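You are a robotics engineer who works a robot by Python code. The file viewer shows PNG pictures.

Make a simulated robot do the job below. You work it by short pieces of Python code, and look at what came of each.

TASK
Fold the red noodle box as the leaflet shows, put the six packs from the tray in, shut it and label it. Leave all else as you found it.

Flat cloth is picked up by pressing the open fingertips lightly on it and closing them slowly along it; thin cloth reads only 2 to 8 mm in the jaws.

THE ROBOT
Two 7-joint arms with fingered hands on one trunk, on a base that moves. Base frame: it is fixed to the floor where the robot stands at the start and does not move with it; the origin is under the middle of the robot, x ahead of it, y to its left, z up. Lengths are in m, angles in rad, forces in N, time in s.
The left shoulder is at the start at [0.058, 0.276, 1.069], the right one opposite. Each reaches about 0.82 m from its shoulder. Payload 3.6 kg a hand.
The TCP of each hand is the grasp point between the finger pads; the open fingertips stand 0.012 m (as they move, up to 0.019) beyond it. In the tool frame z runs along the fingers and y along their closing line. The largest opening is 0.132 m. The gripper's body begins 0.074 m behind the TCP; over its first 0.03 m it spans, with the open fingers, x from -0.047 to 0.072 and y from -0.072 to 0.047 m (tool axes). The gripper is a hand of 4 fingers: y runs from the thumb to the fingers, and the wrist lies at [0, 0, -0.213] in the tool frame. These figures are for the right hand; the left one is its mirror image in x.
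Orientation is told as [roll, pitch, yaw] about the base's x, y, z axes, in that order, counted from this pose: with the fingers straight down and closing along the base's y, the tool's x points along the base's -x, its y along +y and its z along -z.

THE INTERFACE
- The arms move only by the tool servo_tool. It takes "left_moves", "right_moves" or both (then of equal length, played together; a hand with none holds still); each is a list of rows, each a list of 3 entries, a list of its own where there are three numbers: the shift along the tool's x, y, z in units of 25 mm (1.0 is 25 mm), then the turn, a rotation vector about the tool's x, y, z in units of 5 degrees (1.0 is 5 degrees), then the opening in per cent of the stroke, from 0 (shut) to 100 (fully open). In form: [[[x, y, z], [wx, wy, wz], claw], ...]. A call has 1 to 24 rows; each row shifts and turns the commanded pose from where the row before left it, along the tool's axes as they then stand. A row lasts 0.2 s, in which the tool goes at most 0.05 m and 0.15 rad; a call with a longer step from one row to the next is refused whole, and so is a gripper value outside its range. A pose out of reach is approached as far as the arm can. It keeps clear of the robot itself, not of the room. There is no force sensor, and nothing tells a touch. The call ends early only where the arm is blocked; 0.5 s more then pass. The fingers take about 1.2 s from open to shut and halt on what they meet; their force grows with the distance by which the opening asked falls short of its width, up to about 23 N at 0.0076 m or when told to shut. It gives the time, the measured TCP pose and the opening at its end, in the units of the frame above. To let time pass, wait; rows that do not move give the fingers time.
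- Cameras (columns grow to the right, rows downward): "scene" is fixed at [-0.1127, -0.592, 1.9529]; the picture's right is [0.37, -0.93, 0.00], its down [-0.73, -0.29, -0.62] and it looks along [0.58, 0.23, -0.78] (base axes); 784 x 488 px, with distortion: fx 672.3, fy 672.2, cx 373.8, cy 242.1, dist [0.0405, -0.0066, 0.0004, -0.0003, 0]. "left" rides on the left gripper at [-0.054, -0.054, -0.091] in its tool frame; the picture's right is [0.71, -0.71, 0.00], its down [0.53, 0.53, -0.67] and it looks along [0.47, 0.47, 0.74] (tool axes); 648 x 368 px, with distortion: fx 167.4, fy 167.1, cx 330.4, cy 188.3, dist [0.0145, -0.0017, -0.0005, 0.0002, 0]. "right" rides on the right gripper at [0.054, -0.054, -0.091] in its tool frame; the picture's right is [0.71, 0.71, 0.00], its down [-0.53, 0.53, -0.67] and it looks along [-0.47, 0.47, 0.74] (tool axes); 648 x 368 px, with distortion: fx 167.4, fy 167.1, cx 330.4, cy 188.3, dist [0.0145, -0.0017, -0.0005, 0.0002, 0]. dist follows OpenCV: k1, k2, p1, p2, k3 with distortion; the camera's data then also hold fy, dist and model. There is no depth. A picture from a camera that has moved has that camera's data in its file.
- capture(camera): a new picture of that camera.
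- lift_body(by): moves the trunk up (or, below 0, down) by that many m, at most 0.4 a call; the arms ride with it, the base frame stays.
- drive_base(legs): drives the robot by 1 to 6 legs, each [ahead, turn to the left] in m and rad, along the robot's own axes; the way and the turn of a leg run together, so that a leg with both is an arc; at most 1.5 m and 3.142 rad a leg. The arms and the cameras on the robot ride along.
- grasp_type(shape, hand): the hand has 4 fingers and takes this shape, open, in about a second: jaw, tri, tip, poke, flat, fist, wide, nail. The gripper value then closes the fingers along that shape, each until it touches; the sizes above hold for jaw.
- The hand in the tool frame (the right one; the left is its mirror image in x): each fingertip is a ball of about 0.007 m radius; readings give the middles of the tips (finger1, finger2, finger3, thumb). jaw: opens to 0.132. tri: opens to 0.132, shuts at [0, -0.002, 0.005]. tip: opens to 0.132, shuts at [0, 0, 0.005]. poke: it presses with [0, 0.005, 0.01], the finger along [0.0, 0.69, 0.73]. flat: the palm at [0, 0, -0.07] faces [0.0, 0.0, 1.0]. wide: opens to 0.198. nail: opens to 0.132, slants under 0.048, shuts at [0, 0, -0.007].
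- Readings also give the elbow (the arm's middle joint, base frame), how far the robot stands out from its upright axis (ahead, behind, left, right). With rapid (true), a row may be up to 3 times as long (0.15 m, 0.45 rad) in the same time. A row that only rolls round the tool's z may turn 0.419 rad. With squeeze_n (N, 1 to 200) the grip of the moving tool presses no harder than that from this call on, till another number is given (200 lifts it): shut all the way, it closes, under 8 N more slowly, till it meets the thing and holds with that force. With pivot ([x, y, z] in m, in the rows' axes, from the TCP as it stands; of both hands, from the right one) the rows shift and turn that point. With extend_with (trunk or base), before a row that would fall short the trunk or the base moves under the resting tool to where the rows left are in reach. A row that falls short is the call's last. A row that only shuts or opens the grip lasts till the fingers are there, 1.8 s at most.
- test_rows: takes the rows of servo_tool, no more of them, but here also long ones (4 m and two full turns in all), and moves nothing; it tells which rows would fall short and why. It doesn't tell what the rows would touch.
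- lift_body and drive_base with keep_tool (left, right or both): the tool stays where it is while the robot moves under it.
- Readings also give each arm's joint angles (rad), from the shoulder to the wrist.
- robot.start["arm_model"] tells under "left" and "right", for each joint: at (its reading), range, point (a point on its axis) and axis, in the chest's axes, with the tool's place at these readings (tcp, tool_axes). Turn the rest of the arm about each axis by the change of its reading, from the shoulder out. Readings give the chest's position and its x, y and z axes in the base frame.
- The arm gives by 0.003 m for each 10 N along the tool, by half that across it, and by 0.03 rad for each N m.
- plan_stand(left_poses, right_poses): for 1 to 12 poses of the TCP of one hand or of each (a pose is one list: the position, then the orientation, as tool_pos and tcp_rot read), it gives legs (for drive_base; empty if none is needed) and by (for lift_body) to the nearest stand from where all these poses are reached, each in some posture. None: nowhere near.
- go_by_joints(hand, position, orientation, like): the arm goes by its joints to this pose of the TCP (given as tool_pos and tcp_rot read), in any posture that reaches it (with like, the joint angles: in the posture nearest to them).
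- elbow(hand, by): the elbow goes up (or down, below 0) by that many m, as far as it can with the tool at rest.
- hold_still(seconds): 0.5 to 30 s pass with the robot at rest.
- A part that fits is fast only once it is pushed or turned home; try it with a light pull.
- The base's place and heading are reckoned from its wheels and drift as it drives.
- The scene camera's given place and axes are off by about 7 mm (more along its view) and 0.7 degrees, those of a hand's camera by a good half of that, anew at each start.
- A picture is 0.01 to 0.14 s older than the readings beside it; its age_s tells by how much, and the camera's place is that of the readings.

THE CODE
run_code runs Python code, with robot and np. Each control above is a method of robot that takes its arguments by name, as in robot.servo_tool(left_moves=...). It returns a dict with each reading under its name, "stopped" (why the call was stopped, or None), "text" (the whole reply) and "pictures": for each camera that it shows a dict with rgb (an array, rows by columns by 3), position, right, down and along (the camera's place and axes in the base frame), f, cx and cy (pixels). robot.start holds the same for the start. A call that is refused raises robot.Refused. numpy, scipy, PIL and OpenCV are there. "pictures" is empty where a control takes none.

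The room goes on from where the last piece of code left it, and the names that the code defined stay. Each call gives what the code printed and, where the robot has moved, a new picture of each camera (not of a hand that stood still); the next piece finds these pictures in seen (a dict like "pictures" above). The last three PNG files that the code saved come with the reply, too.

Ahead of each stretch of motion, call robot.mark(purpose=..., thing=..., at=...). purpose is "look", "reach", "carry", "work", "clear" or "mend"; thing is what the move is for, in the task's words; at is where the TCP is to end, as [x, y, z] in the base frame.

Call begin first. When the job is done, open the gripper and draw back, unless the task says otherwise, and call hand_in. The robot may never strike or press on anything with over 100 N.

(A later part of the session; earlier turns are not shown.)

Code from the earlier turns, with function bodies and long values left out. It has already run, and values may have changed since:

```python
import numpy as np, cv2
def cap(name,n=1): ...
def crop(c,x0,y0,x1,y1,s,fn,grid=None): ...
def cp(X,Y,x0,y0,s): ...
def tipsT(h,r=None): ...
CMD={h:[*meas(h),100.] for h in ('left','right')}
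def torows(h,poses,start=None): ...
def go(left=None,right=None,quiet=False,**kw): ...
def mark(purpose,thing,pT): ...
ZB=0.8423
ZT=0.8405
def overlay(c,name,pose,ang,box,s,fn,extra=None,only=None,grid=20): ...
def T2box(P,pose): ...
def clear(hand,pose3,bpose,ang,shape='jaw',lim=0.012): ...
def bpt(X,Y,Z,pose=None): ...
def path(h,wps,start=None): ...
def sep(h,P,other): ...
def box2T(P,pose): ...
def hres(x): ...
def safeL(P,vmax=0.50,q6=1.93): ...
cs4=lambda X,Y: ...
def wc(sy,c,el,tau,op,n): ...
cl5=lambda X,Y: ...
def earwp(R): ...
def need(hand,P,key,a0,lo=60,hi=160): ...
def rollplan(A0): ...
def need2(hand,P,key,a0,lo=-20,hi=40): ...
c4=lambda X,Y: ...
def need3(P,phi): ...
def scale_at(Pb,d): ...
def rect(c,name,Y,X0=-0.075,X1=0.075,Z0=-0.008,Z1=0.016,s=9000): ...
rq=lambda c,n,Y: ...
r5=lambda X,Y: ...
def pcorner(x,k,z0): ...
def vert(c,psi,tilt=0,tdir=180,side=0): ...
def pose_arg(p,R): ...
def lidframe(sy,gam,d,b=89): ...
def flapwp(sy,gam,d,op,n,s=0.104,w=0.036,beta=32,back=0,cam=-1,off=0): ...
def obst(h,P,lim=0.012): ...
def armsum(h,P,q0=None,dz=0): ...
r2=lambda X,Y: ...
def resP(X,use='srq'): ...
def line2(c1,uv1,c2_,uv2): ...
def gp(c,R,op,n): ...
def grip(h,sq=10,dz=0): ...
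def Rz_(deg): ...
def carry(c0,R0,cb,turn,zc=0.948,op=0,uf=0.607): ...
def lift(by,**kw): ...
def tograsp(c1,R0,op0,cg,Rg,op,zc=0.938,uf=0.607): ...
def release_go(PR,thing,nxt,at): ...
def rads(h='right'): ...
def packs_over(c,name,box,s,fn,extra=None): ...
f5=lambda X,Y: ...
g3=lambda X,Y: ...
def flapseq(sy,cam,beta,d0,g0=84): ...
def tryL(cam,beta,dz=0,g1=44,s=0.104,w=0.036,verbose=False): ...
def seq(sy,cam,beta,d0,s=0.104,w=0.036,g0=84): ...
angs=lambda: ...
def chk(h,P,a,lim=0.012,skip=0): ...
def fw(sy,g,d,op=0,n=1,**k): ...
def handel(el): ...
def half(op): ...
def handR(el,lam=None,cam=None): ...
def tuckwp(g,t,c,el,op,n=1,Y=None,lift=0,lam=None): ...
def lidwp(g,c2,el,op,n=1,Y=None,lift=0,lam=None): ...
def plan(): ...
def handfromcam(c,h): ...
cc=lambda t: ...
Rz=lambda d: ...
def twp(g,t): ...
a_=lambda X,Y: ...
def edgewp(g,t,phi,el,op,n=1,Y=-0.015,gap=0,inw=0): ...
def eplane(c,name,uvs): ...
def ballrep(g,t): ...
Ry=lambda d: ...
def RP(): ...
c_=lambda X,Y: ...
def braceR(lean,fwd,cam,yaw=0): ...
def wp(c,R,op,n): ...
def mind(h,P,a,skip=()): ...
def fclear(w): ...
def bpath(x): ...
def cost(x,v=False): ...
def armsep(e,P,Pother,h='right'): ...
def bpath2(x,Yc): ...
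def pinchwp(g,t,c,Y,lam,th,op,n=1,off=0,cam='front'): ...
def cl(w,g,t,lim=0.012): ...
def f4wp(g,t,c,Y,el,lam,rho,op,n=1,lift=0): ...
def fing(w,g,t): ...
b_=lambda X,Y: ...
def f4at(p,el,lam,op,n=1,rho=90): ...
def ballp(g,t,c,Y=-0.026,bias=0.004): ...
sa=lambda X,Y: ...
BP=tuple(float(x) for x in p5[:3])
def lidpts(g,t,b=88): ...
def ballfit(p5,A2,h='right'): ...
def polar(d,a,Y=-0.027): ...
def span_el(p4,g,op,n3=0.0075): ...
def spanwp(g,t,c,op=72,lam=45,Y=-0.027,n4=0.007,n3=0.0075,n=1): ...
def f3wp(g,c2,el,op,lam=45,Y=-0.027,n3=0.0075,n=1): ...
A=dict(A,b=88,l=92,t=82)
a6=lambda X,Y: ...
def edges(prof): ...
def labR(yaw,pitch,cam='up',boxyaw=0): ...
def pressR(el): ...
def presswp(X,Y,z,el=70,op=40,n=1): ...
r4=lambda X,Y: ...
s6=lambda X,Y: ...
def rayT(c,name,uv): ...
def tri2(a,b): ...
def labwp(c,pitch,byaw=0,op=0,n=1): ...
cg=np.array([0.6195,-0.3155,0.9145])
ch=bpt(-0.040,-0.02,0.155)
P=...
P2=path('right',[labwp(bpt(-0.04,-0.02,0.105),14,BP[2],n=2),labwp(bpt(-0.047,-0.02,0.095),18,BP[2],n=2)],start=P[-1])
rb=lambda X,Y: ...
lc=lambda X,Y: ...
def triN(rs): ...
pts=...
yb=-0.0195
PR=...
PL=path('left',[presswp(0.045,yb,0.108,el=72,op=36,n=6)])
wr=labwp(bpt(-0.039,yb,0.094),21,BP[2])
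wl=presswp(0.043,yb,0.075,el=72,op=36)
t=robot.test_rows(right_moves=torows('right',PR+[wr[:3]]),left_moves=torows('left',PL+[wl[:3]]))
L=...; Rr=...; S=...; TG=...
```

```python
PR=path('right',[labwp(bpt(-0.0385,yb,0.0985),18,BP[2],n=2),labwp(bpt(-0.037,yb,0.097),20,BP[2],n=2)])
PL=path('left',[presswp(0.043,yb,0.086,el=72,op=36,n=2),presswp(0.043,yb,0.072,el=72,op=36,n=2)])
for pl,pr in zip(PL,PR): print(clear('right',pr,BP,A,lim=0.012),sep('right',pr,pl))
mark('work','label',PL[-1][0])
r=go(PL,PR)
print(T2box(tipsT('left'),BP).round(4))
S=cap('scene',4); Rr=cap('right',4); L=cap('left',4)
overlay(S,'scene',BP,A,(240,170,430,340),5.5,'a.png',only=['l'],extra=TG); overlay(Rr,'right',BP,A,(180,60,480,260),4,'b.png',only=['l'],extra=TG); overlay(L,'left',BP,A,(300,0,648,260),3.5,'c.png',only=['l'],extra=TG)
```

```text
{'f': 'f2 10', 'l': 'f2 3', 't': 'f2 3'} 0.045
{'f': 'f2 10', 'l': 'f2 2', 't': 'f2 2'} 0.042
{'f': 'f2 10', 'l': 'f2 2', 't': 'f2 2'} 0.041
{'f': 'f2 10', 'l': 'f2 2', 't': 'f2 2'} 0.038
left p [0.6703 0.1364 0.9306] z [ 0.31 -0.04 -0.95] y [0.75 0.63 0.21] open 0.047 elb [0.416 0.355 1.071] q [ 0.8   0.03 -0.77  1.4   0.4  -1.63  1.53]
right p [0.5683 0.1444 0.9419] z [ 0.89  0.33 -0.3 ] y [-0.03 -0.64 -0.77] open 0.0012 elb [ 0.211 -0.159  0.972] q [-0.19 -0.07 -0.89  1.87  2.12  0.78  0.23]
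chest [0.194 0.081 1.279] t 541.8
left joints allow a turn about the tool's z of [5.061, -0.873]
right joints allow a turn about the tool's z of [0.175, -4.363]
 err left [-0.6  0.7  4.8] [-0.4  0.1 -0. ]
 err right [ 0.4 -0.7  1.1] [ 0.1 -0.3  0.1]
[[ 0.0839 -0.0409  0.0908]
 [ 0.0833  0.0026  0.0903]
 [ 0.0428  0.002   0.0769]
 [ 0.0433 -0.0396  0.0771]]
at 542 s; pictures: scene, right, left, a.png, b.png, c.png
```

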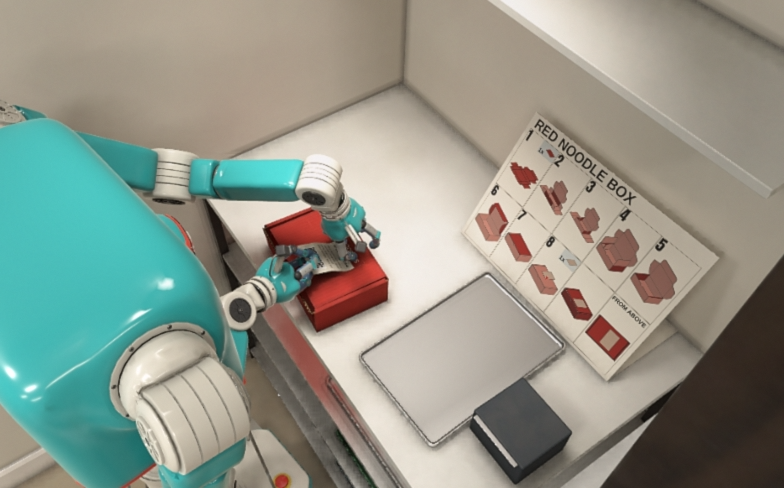

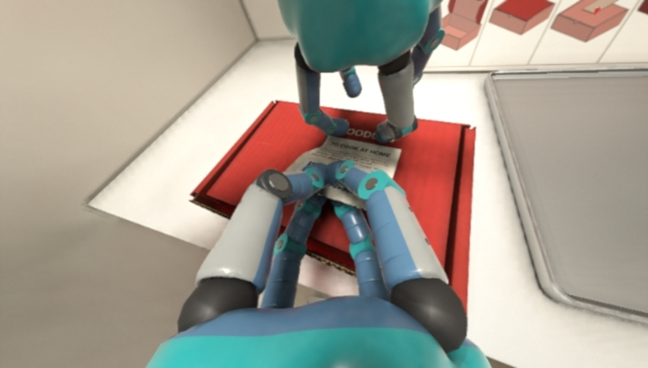

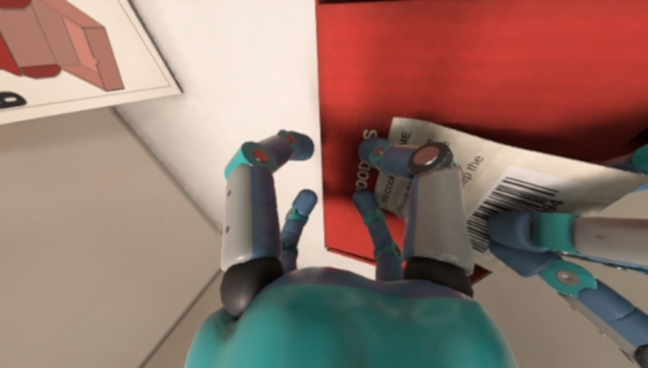

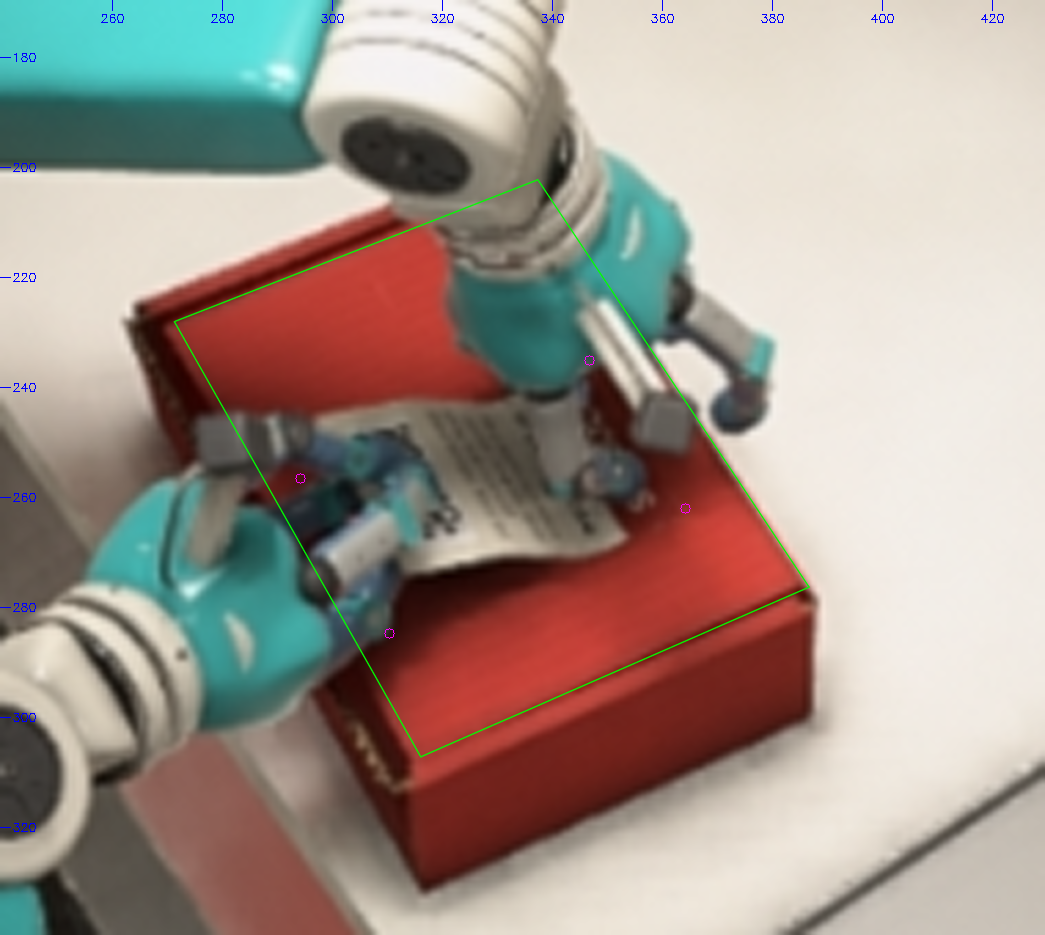

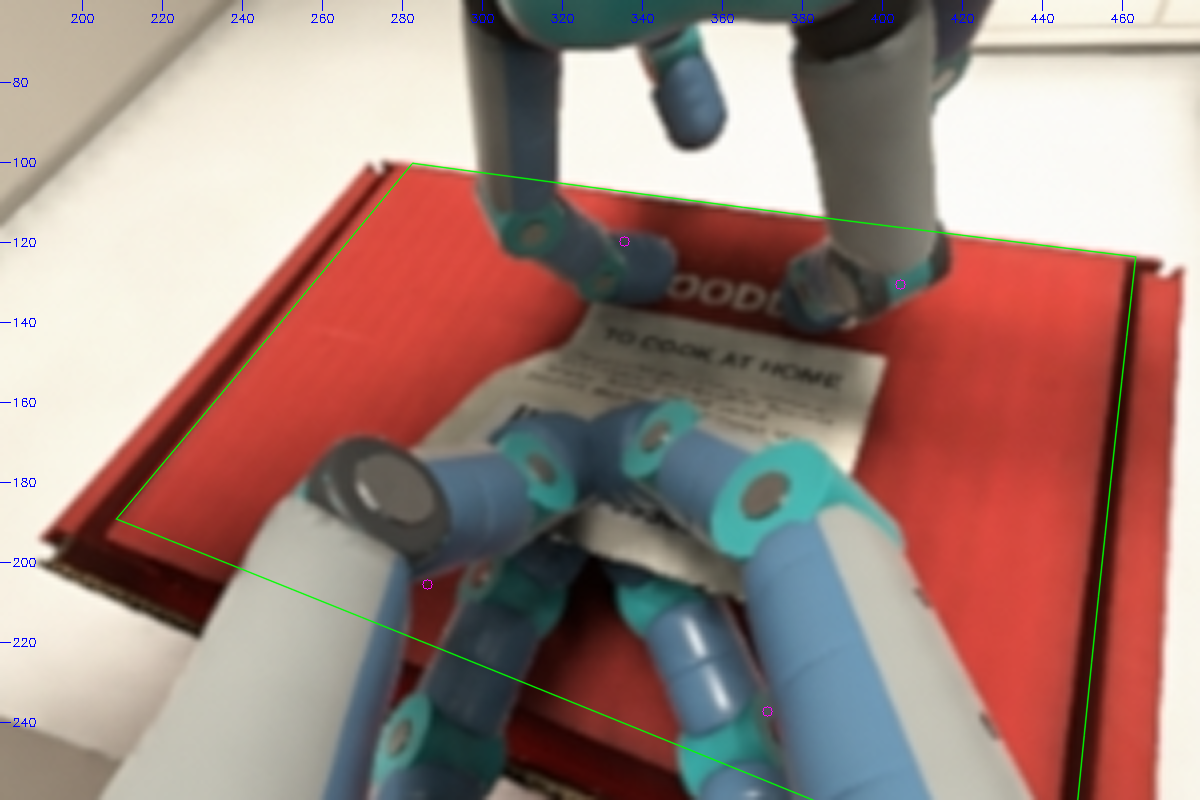

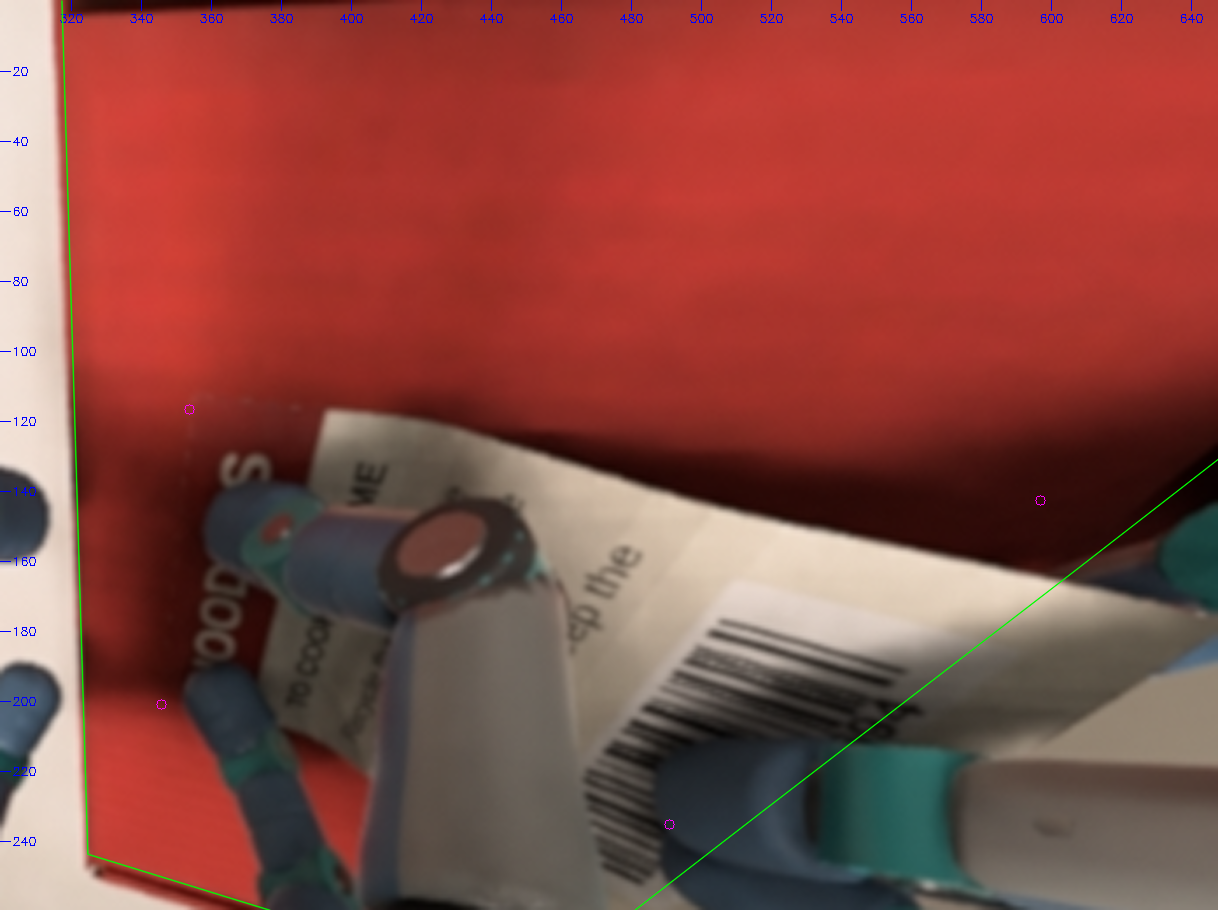

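```python
w1=labwp(bpt(-0.037,yb,0.100),20,BP[2],op=12)
PRa=[w1[:3],w1[:3]]
PRb=path('right',[labwp(bpt(-0.056,yb-0.004,0.102),20,BP[2],op=14,n=2),labwp(bpt(-0.078,yb-0.02,0.106),20,BP[2],op=16,n=2),labwp(bpt(-0.092,yb-0.07,0.125),19,BP[2]+2,op=22,n=2),labwp(bpt(-0.085,yb-0.22,0.16),18,BP[2]+6,op=40,n=4)],start=w1[:3])
for p in PRa+PRb: print(clear('right',p,BP,A,lim=0.012),(p[0]-p[1][:,2]*0.213).round(3))
armsum('right',PRa+PRb)
t=robot.test_rows(right_moves=torows('right',PRa+PRb)); print(t['text'][:300])
```

```text
{'f': 'f2 10', 'l': 'f2 2', 't': 'f2 2'} [0.378 0.076 1.01 ]
{'f': 'f2 10', 'l': 'f2 2', 't': 'f2 2'} [0.378 0.076 1.01 ]
{'f': 'f2 5', 'l': 'f2 5', 't': 'f2 5'} [0.368 0.075 1.011]
{'f': 'f2 6', 'l': 'f2 8', 't': 'f2 8'} [0.358 0.074 1.012]
{'f': 'f2 11'} [0.346 0.067 1.014]
{} [0.335 0.06  1.016]
{} [0.326 0.033 1.024]
{} [0.317 0.006 1.032]
{} [ 0.315 -0.035  1.04 ]
{} [ 0.314 -0.076  1.047]
{} [ 0.313 -0.117  1.055]
{} [ 0.312 -0.158  1.063]
right 12 q min [-0.54 -0.07 -0.97  1.87  2.05  0.63  0.16] max [-0.19  0.7  -0.69  2.55  2.38  0.8   0.3 ] elbow v -0.391 -0.158 cab 0.367 end [-0.54  0.7  -0.69  2.55  2.38  0.63  0.3 ] [ 0.14 -0.39  1.06]
right hand would fall short: row 12 (row 12: joint 4, 5 at its end (1 is at the shoulder); short by 0.02 m and 0.017 rad; the last pose is in reach with the trunk moved by 0.05 m; with extend_with the robot looks for a place from which the rows are in reach)
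right fingertips at the last pose, as now
at 542 s; pictures: scene
```

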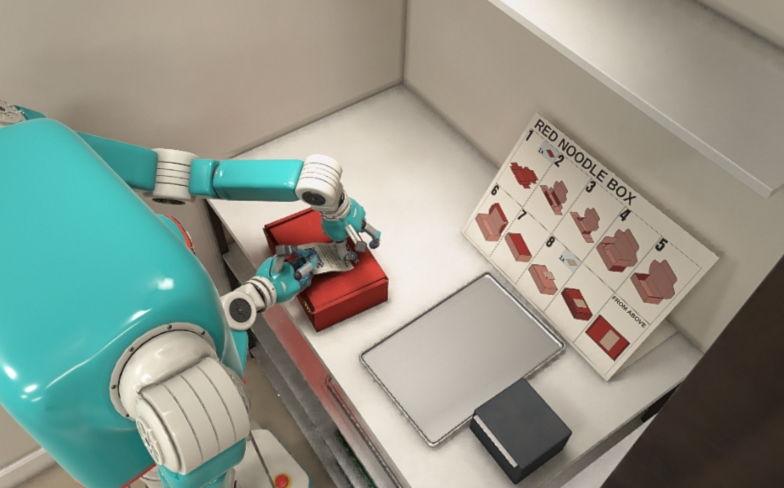

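```python
mark('clear','label',PRb[3][0])
r=go(None,[w1[:3],w1[:3],w1[:3]]+PRb[:4],quiet=False)
print(rads())
S=cap('scene',4); Rr=cap('right',4); L=cap('left',4)
overlay(S,'scene',BP,A,(240,170,430,340),5.5,'a.png',only=['l'],extra=TG); overlay(Rr,'right',BP,A,(180,60,480,260),4,'b.png',only=['l'],extra=TG); overlay(L,'left',BP,A,(300,0,648,260),3.5,'c.png',only=['l'],extra=TG)
```

```text
left p [0.6686 0.1363 0.9296] z [ 0.3  -0.04 -0.95] y [0.75 0.63 0.21] open 0.0477 elb [0.416 0.355 1.071] q [ 0.8   0.03 -0.77  1.4   0.4  -1.63  1.53]
right p [0.5251 0.1293 0.9509] z [ 0.89  0.32 -0.31] y [-0.03 -0.64 -0.77] open 0.0214 elb [ 0.172 -0.175  0.974] q [-0.31 -0.01 -0.97  1.98  2.05  0.8   0.23]
chest [0.194 0.081 1.279] t 544.5
right joints allow a turn about the tool's z of [0.524, -4.363]
 err right [ 0.2 -0.4  1.1] [-0.  -0.3 -0.1]
[0.01661084 0.01790698 0.01830246 0.01730029]
at 544 s; pictures: scene, right, a.png, b.png, c.png
```

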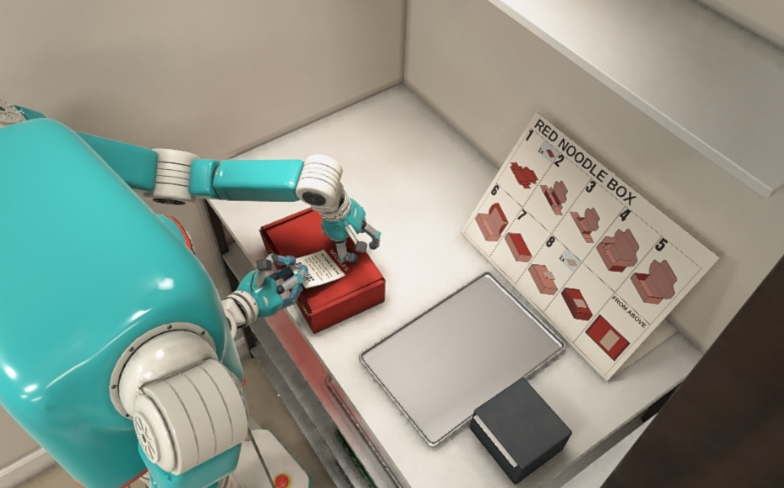

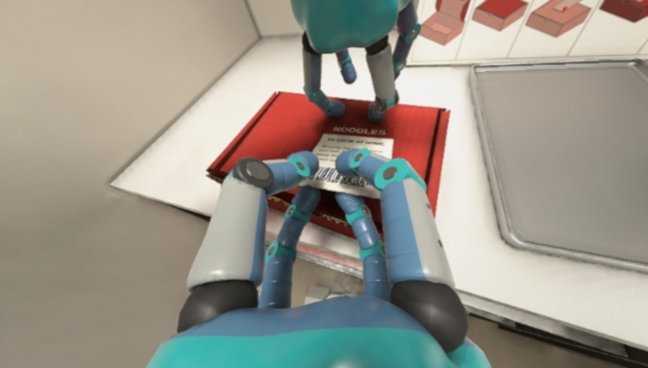

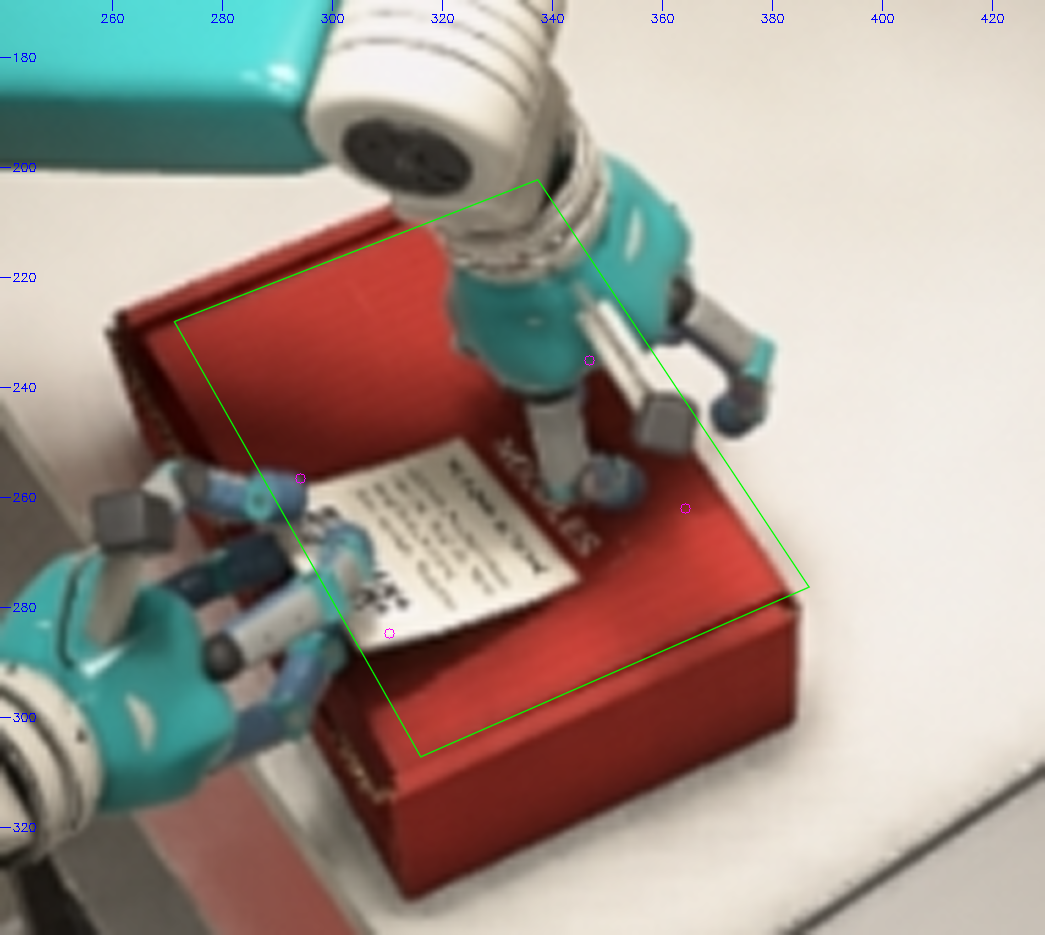

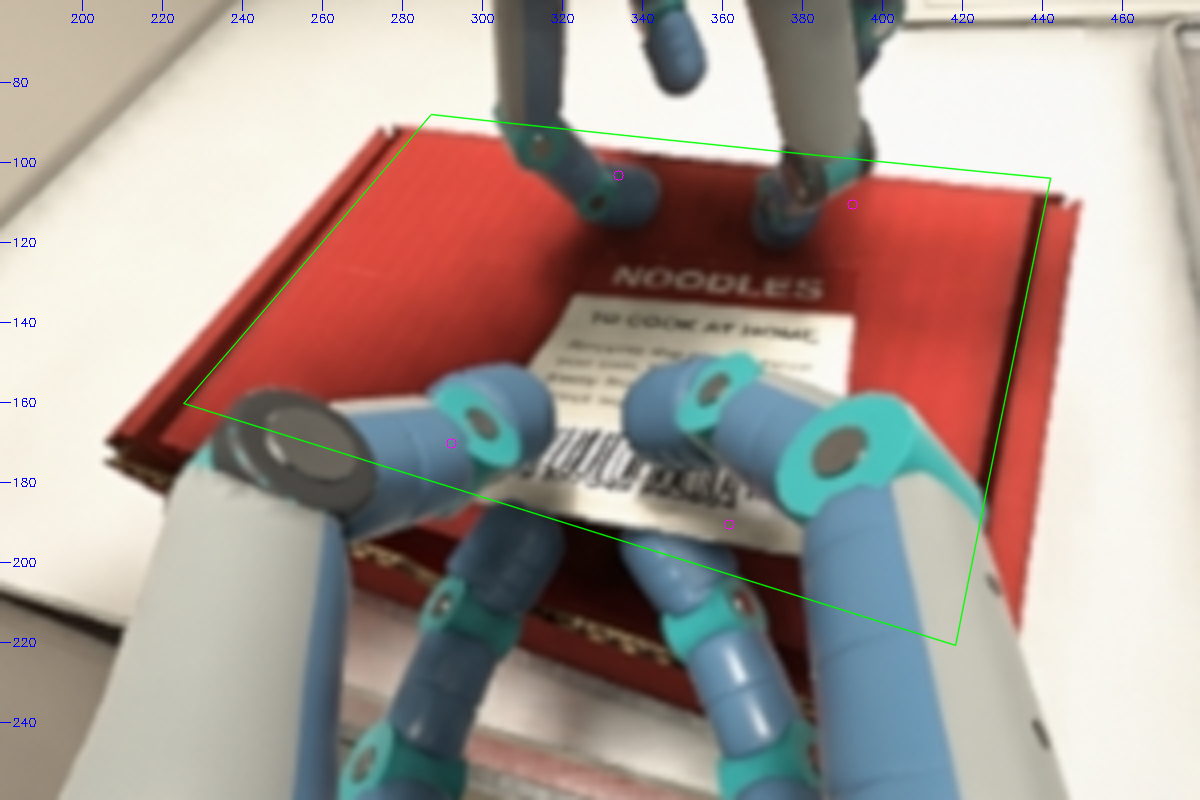

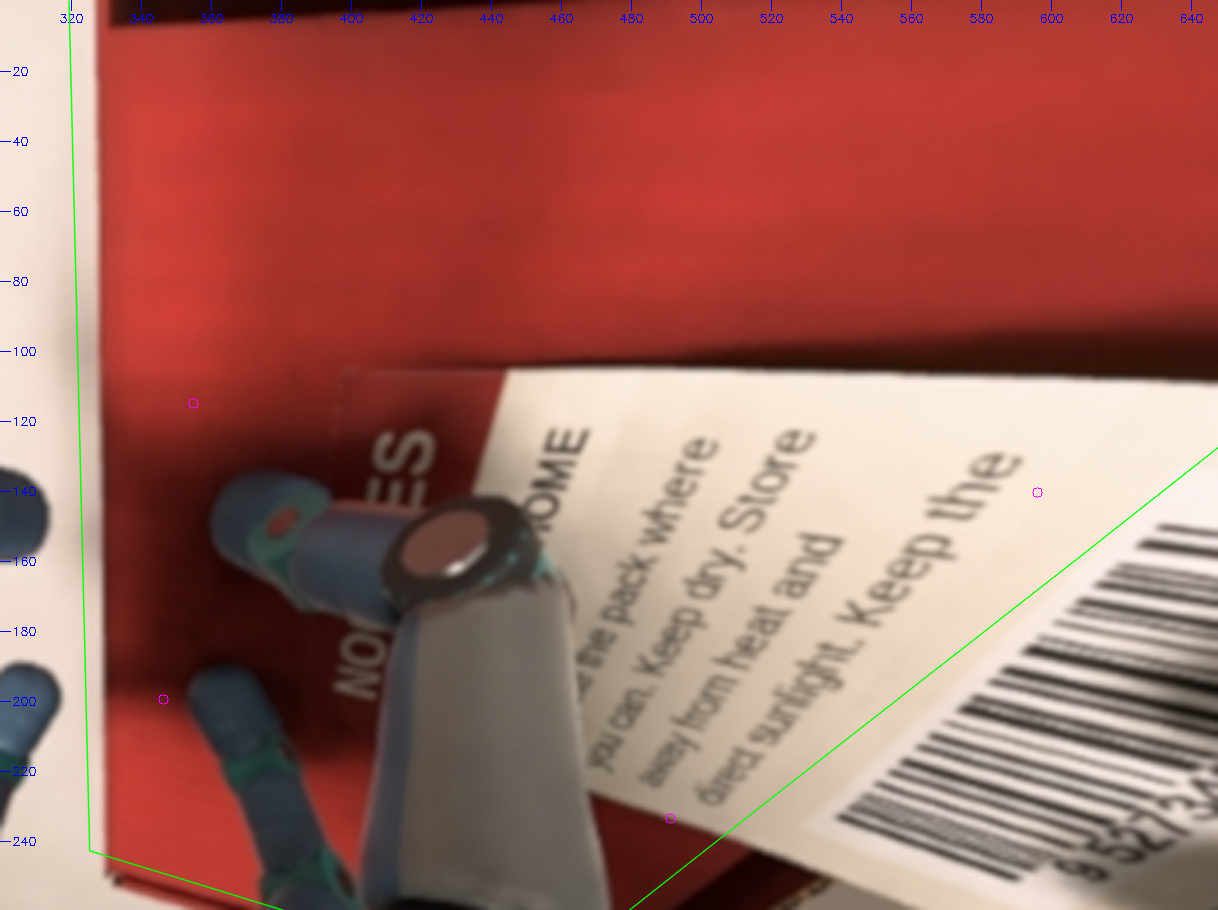

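```python
BPold=BP
crop(S,240,190,400,345,7,'a.png',grid=20); crop(Rr,250,100,430,230,7,'b.png',grid=20); crop(L,340,60,648,330,4,'c.png',grid=20)
print(T2box(tipsT('right'),BP).round(4)); print(T2box(tipsT('left'),BP).round(4))
```

```text
[[-0.069  -0.0509  0.116 ]
 [-0.0772 -0.0519  0.0938]
 [-0.087  -0.0278  0.0969]
 [-0.0779 -0.0284  0.1201]]
[[ 0.0822 -0.0412  0.0898]
 [ 0.0815  0.0024  0.0892]
 [ 0.0405  0.0026  0.0756]
 [ 0.0403 -0.0414  0.0763]]
at 544 s; pictures: a.png, b.png, c.png
```

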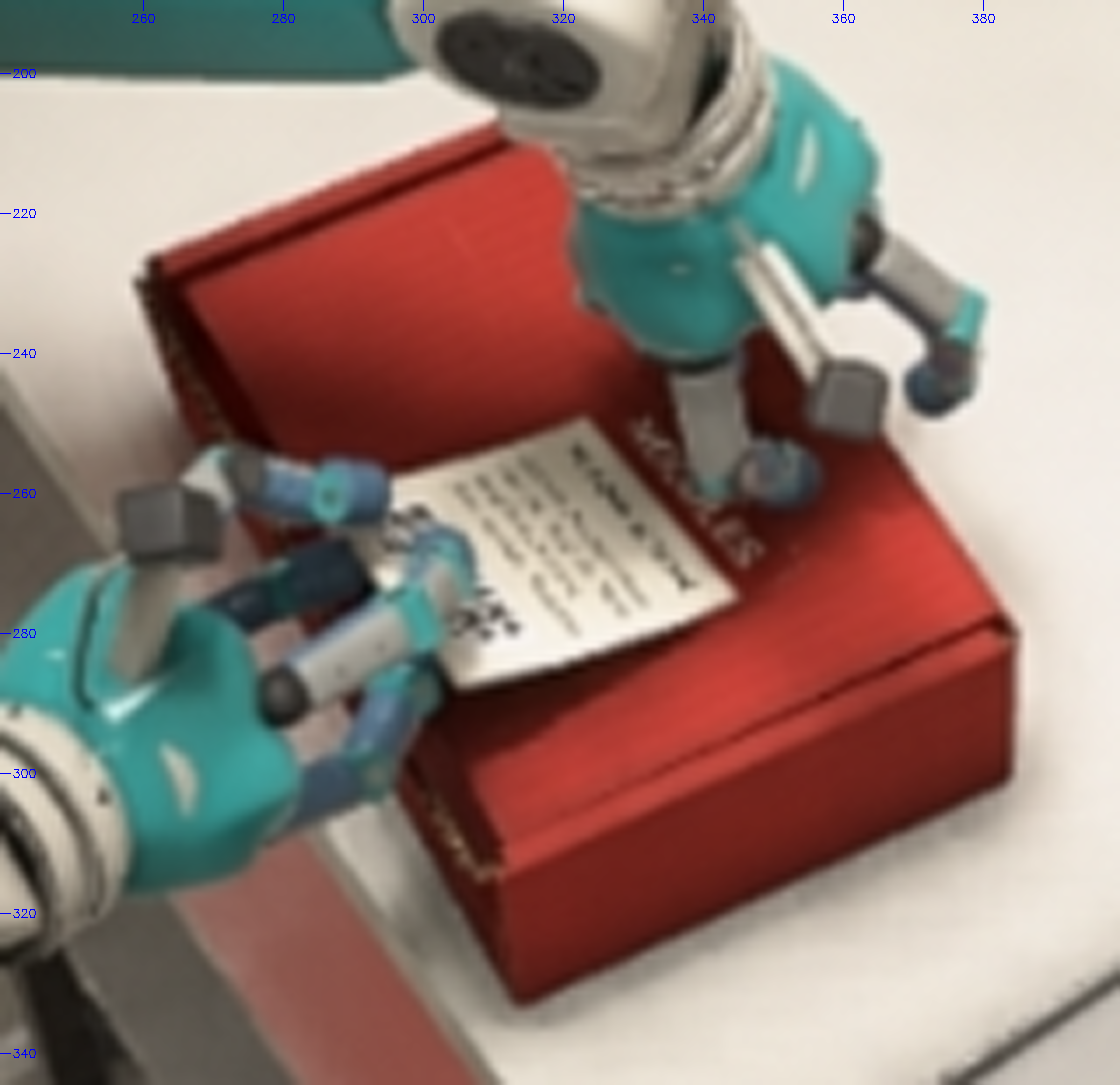

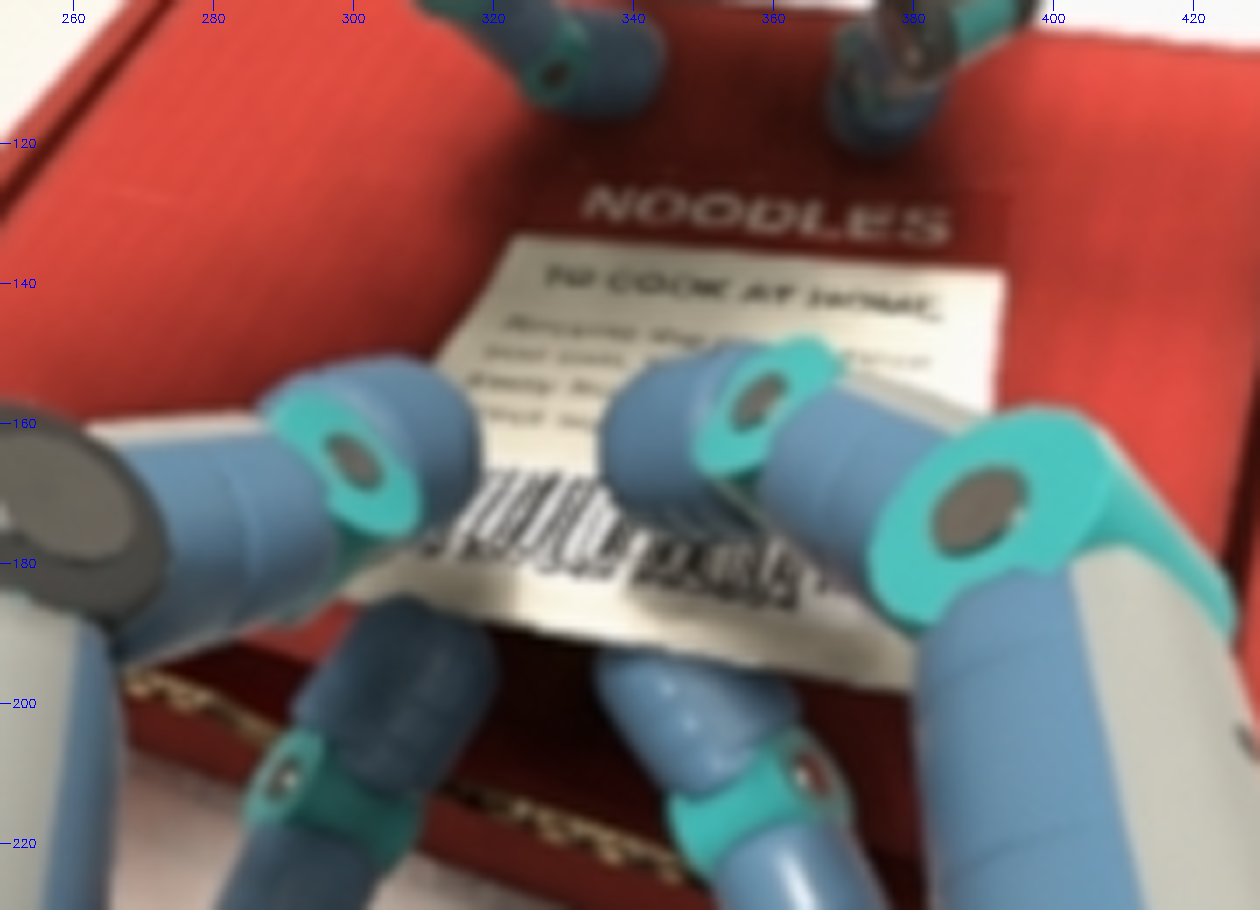

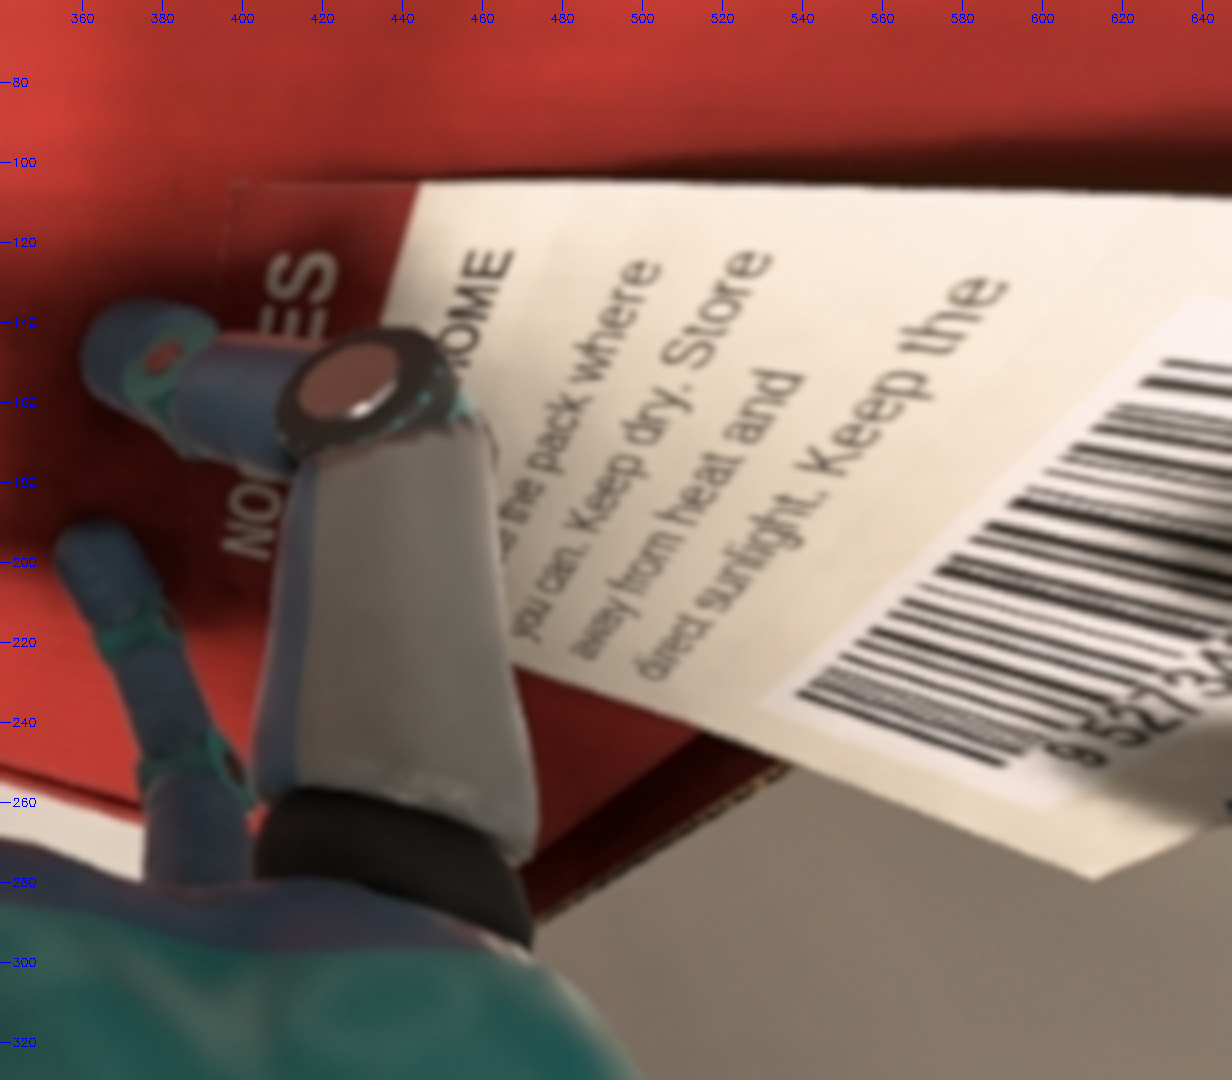

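```python
s7=lambda X,Y: cp(X,Y,240,190,7); r7=lambda X,Y: cp(X,Y,250,100,7); l4=lambda X,Y: cp(X,Y,340,60,4); rb=lambda X,Y: cp(X,Y,180,60,4)
# shift of the box from the same scene corners before and after
def onzT(c,name,uv,z):
    O,d=rayT(c,name,uv); return O+d*(z-O[2])/d[2]
prs=[(sa(425,890),s7(522,1005),ZT),(sa(812,716),s7(1013,775),ZT),(sa(125,320),s7(138,285),ZB+0.067),(sa(819,601),s7(1018,632),ZB+0.067)]
P0=np.array([onzT(S,'scene',a,z) for a,b,z in prs]); P1=np.array([onzT(S,'scene',b,z) for a,b,z in prs]); print((P1-P0).round(4))
def rigid2(P0,P1):
    c0,c1=P0.mean(0)[:2],P1.mean(0)[:2]; a=P0[:,:2]-c0; b=P1[:,:2]-c1; th=np.arctan2((a[:,0]*b[:,1]-a[:,1]*b[:,0]).sum(),(a*b).sum()); R2=np.array([[np.cos(th),-np.sin(th)],[np.sin(th),np.cos(th)]]); return R2,c1-R2@c0,np.degrees(th)
R2,t2,th=rigid2(P0,P1); c=R2@np.array(BPold[:2])+t2; BP=(float(c[0]),float(c[1])+0.001,BPold[2]+th); print(BP)
pts={'bandL':[(S,'scene',s7(585,418)),(Rr,'right',r7(513,237))],'bandR':[(S,'scene',s7(738,598)),(Rr,'right',r7(1003,272)),(L,'left',l4(421,183))],'farR':[(Rr,'right',r7(1008,190)),(L,'left',l4(232,183))]}
for k,v in pts.items():
    p,e=triN([rayT(*x) for x in v]); print(k,T2box(p,BP).round(4),round(e,4))
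O1,d1=rayT(Rr,'right',r7(345,600)); O2,d2=rayT(Rr,'right',r7(910,692)); n=np.cross(d1,d2)
for nm,(O,d) in (('nearL',rayT(L,'left',l4(1095,880))),('nearR',rayT(S,'scene',s7(458,690)))): print(nm,T2box(O+d*((O1-O)@n)/(d@n),BP).round(4))
print(T2box(tipsT('right'),BP).round(4))
overlay(S,'scene',BP,A,(240,190,400,345),7,'a.png',only=['l','f','oR','oL']); overlay(Rr,'right',BP,A,(180,60,480,260),4,'b.png',only=['l','f','oR','oL'])
```

```text
[[-0.0062 -0.0004  0.    ]
 [-0.0055  0.0022  0.    ]
 [-0.0081 -0.0024  0.    ]
 [-0.0068  0.0018  0.    ]]
(0.60387127609743, 0.16332672559457806, np.float64(-5.61827278559402))
bandL [0.0088 0.0073 0.0689] 0.0006
bandR [ 0.018  -0.0689  0.0699] 0.0008
farR [ 0.0406 -0.0655  0.0659] 0.0001
nearL [-0.0785 -0.0017  0.1006]
nearR [-0.0692 -0.083   0.1036]
[[-0.0622 -0.0506  0.116 ]
 [-0.0703 -0.0515  0.0938]
 [-0.0799 -0.0273  0.0969]
 [-0.0708 -0.0281  0.1201]]
at 544 s; pictures: a.png, b.png
```

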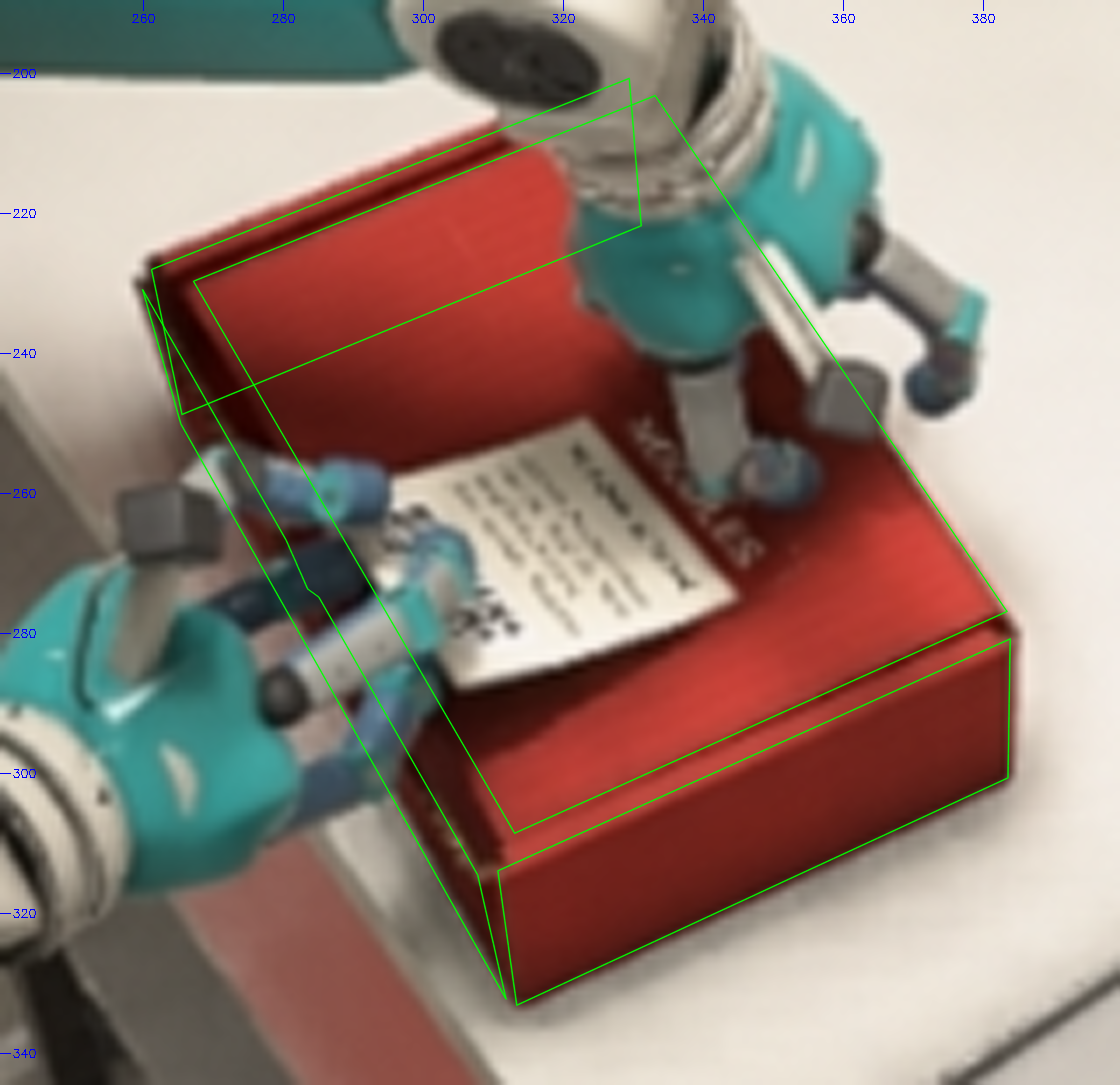

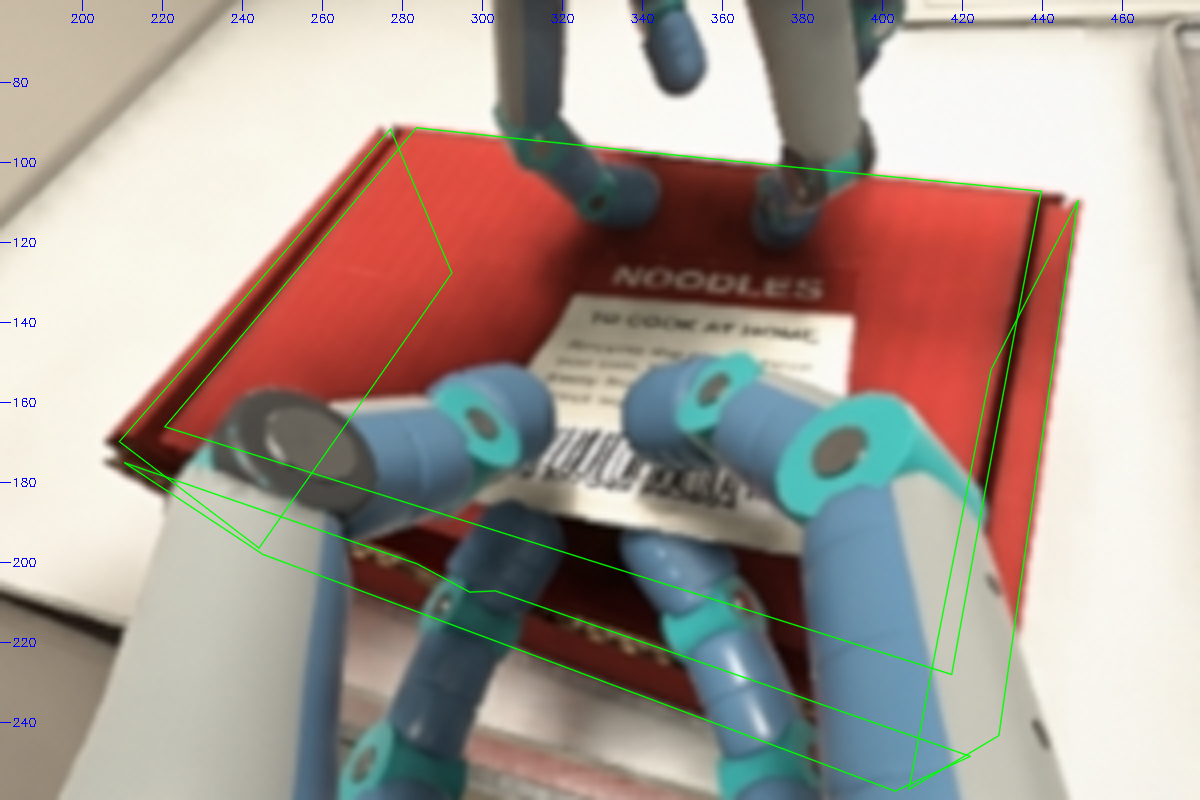

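```python
BP=tuple(float(x) for x in BP)
w=labwp(bpt(-0.0615,-0.0405,0.101),20,BP[2]+6,op=16,n=2)
P=path('right',[w])
for p in P: print(clear('right',p,BP,A,lim=0.012),sep('right',p,CMD['left']))
mark('mend','label',w[0])
r=go(None,P)
print(T2box(tipsT('right'),BP).round(4))
S=cap('scene',4); Rr=cap('right',4); L=cap('left',4)
crop(S,240,190,400,345,7,'a.png',grid=20); crop(Rr,250,100,430,230,7,'b.png',grid=20); crop(L,340,60,648,330,4,'c.png',grid=20)
```

```text
{'f': 'f2 10', 'l': 'f2 11', 't': 'f2 11'} 0.062
{'f': 'f2 5', 'l': 'f2 7', 't': 'f2 7'} 0.059
left p [0.6686 0.1364 0.9295] z [ 0.3  -0.04 -0.95] y [0.75 0.63 0.21] open 0.0485 elb [0.419 0.355 1.073] q [ 0.8   0.03 -0.77  1.4   0.4  -1.64  1.53]
right p [0.535  0.127  0.9441] z [ 0.85  0.43 -0.3 ] y [ 0.05 -0.64 -0.77] open 0.0214 elb [ 0.2   -0.206  0.972] q [-0.23  0.09 -0.94  2.02  2.24  0.75  0.16]
chest [0.194 0.081 1.279] t 545.3
right joints allow a turn about the tool's z of [0.698, -4.538]
 err right [ 0.5  0.1 -0.7] [-0.  -0.4  0.3]
[[-0.0511 -0.0503  0.1092]
 [-0.0591 -0.0522  0.087 ]
 [-0.0715 -0.0294  0.0901]
 [-0.0625 -0.029   0.1133]]
at 545 s; pictures: scene, right, a.png, b.png, c.png
```

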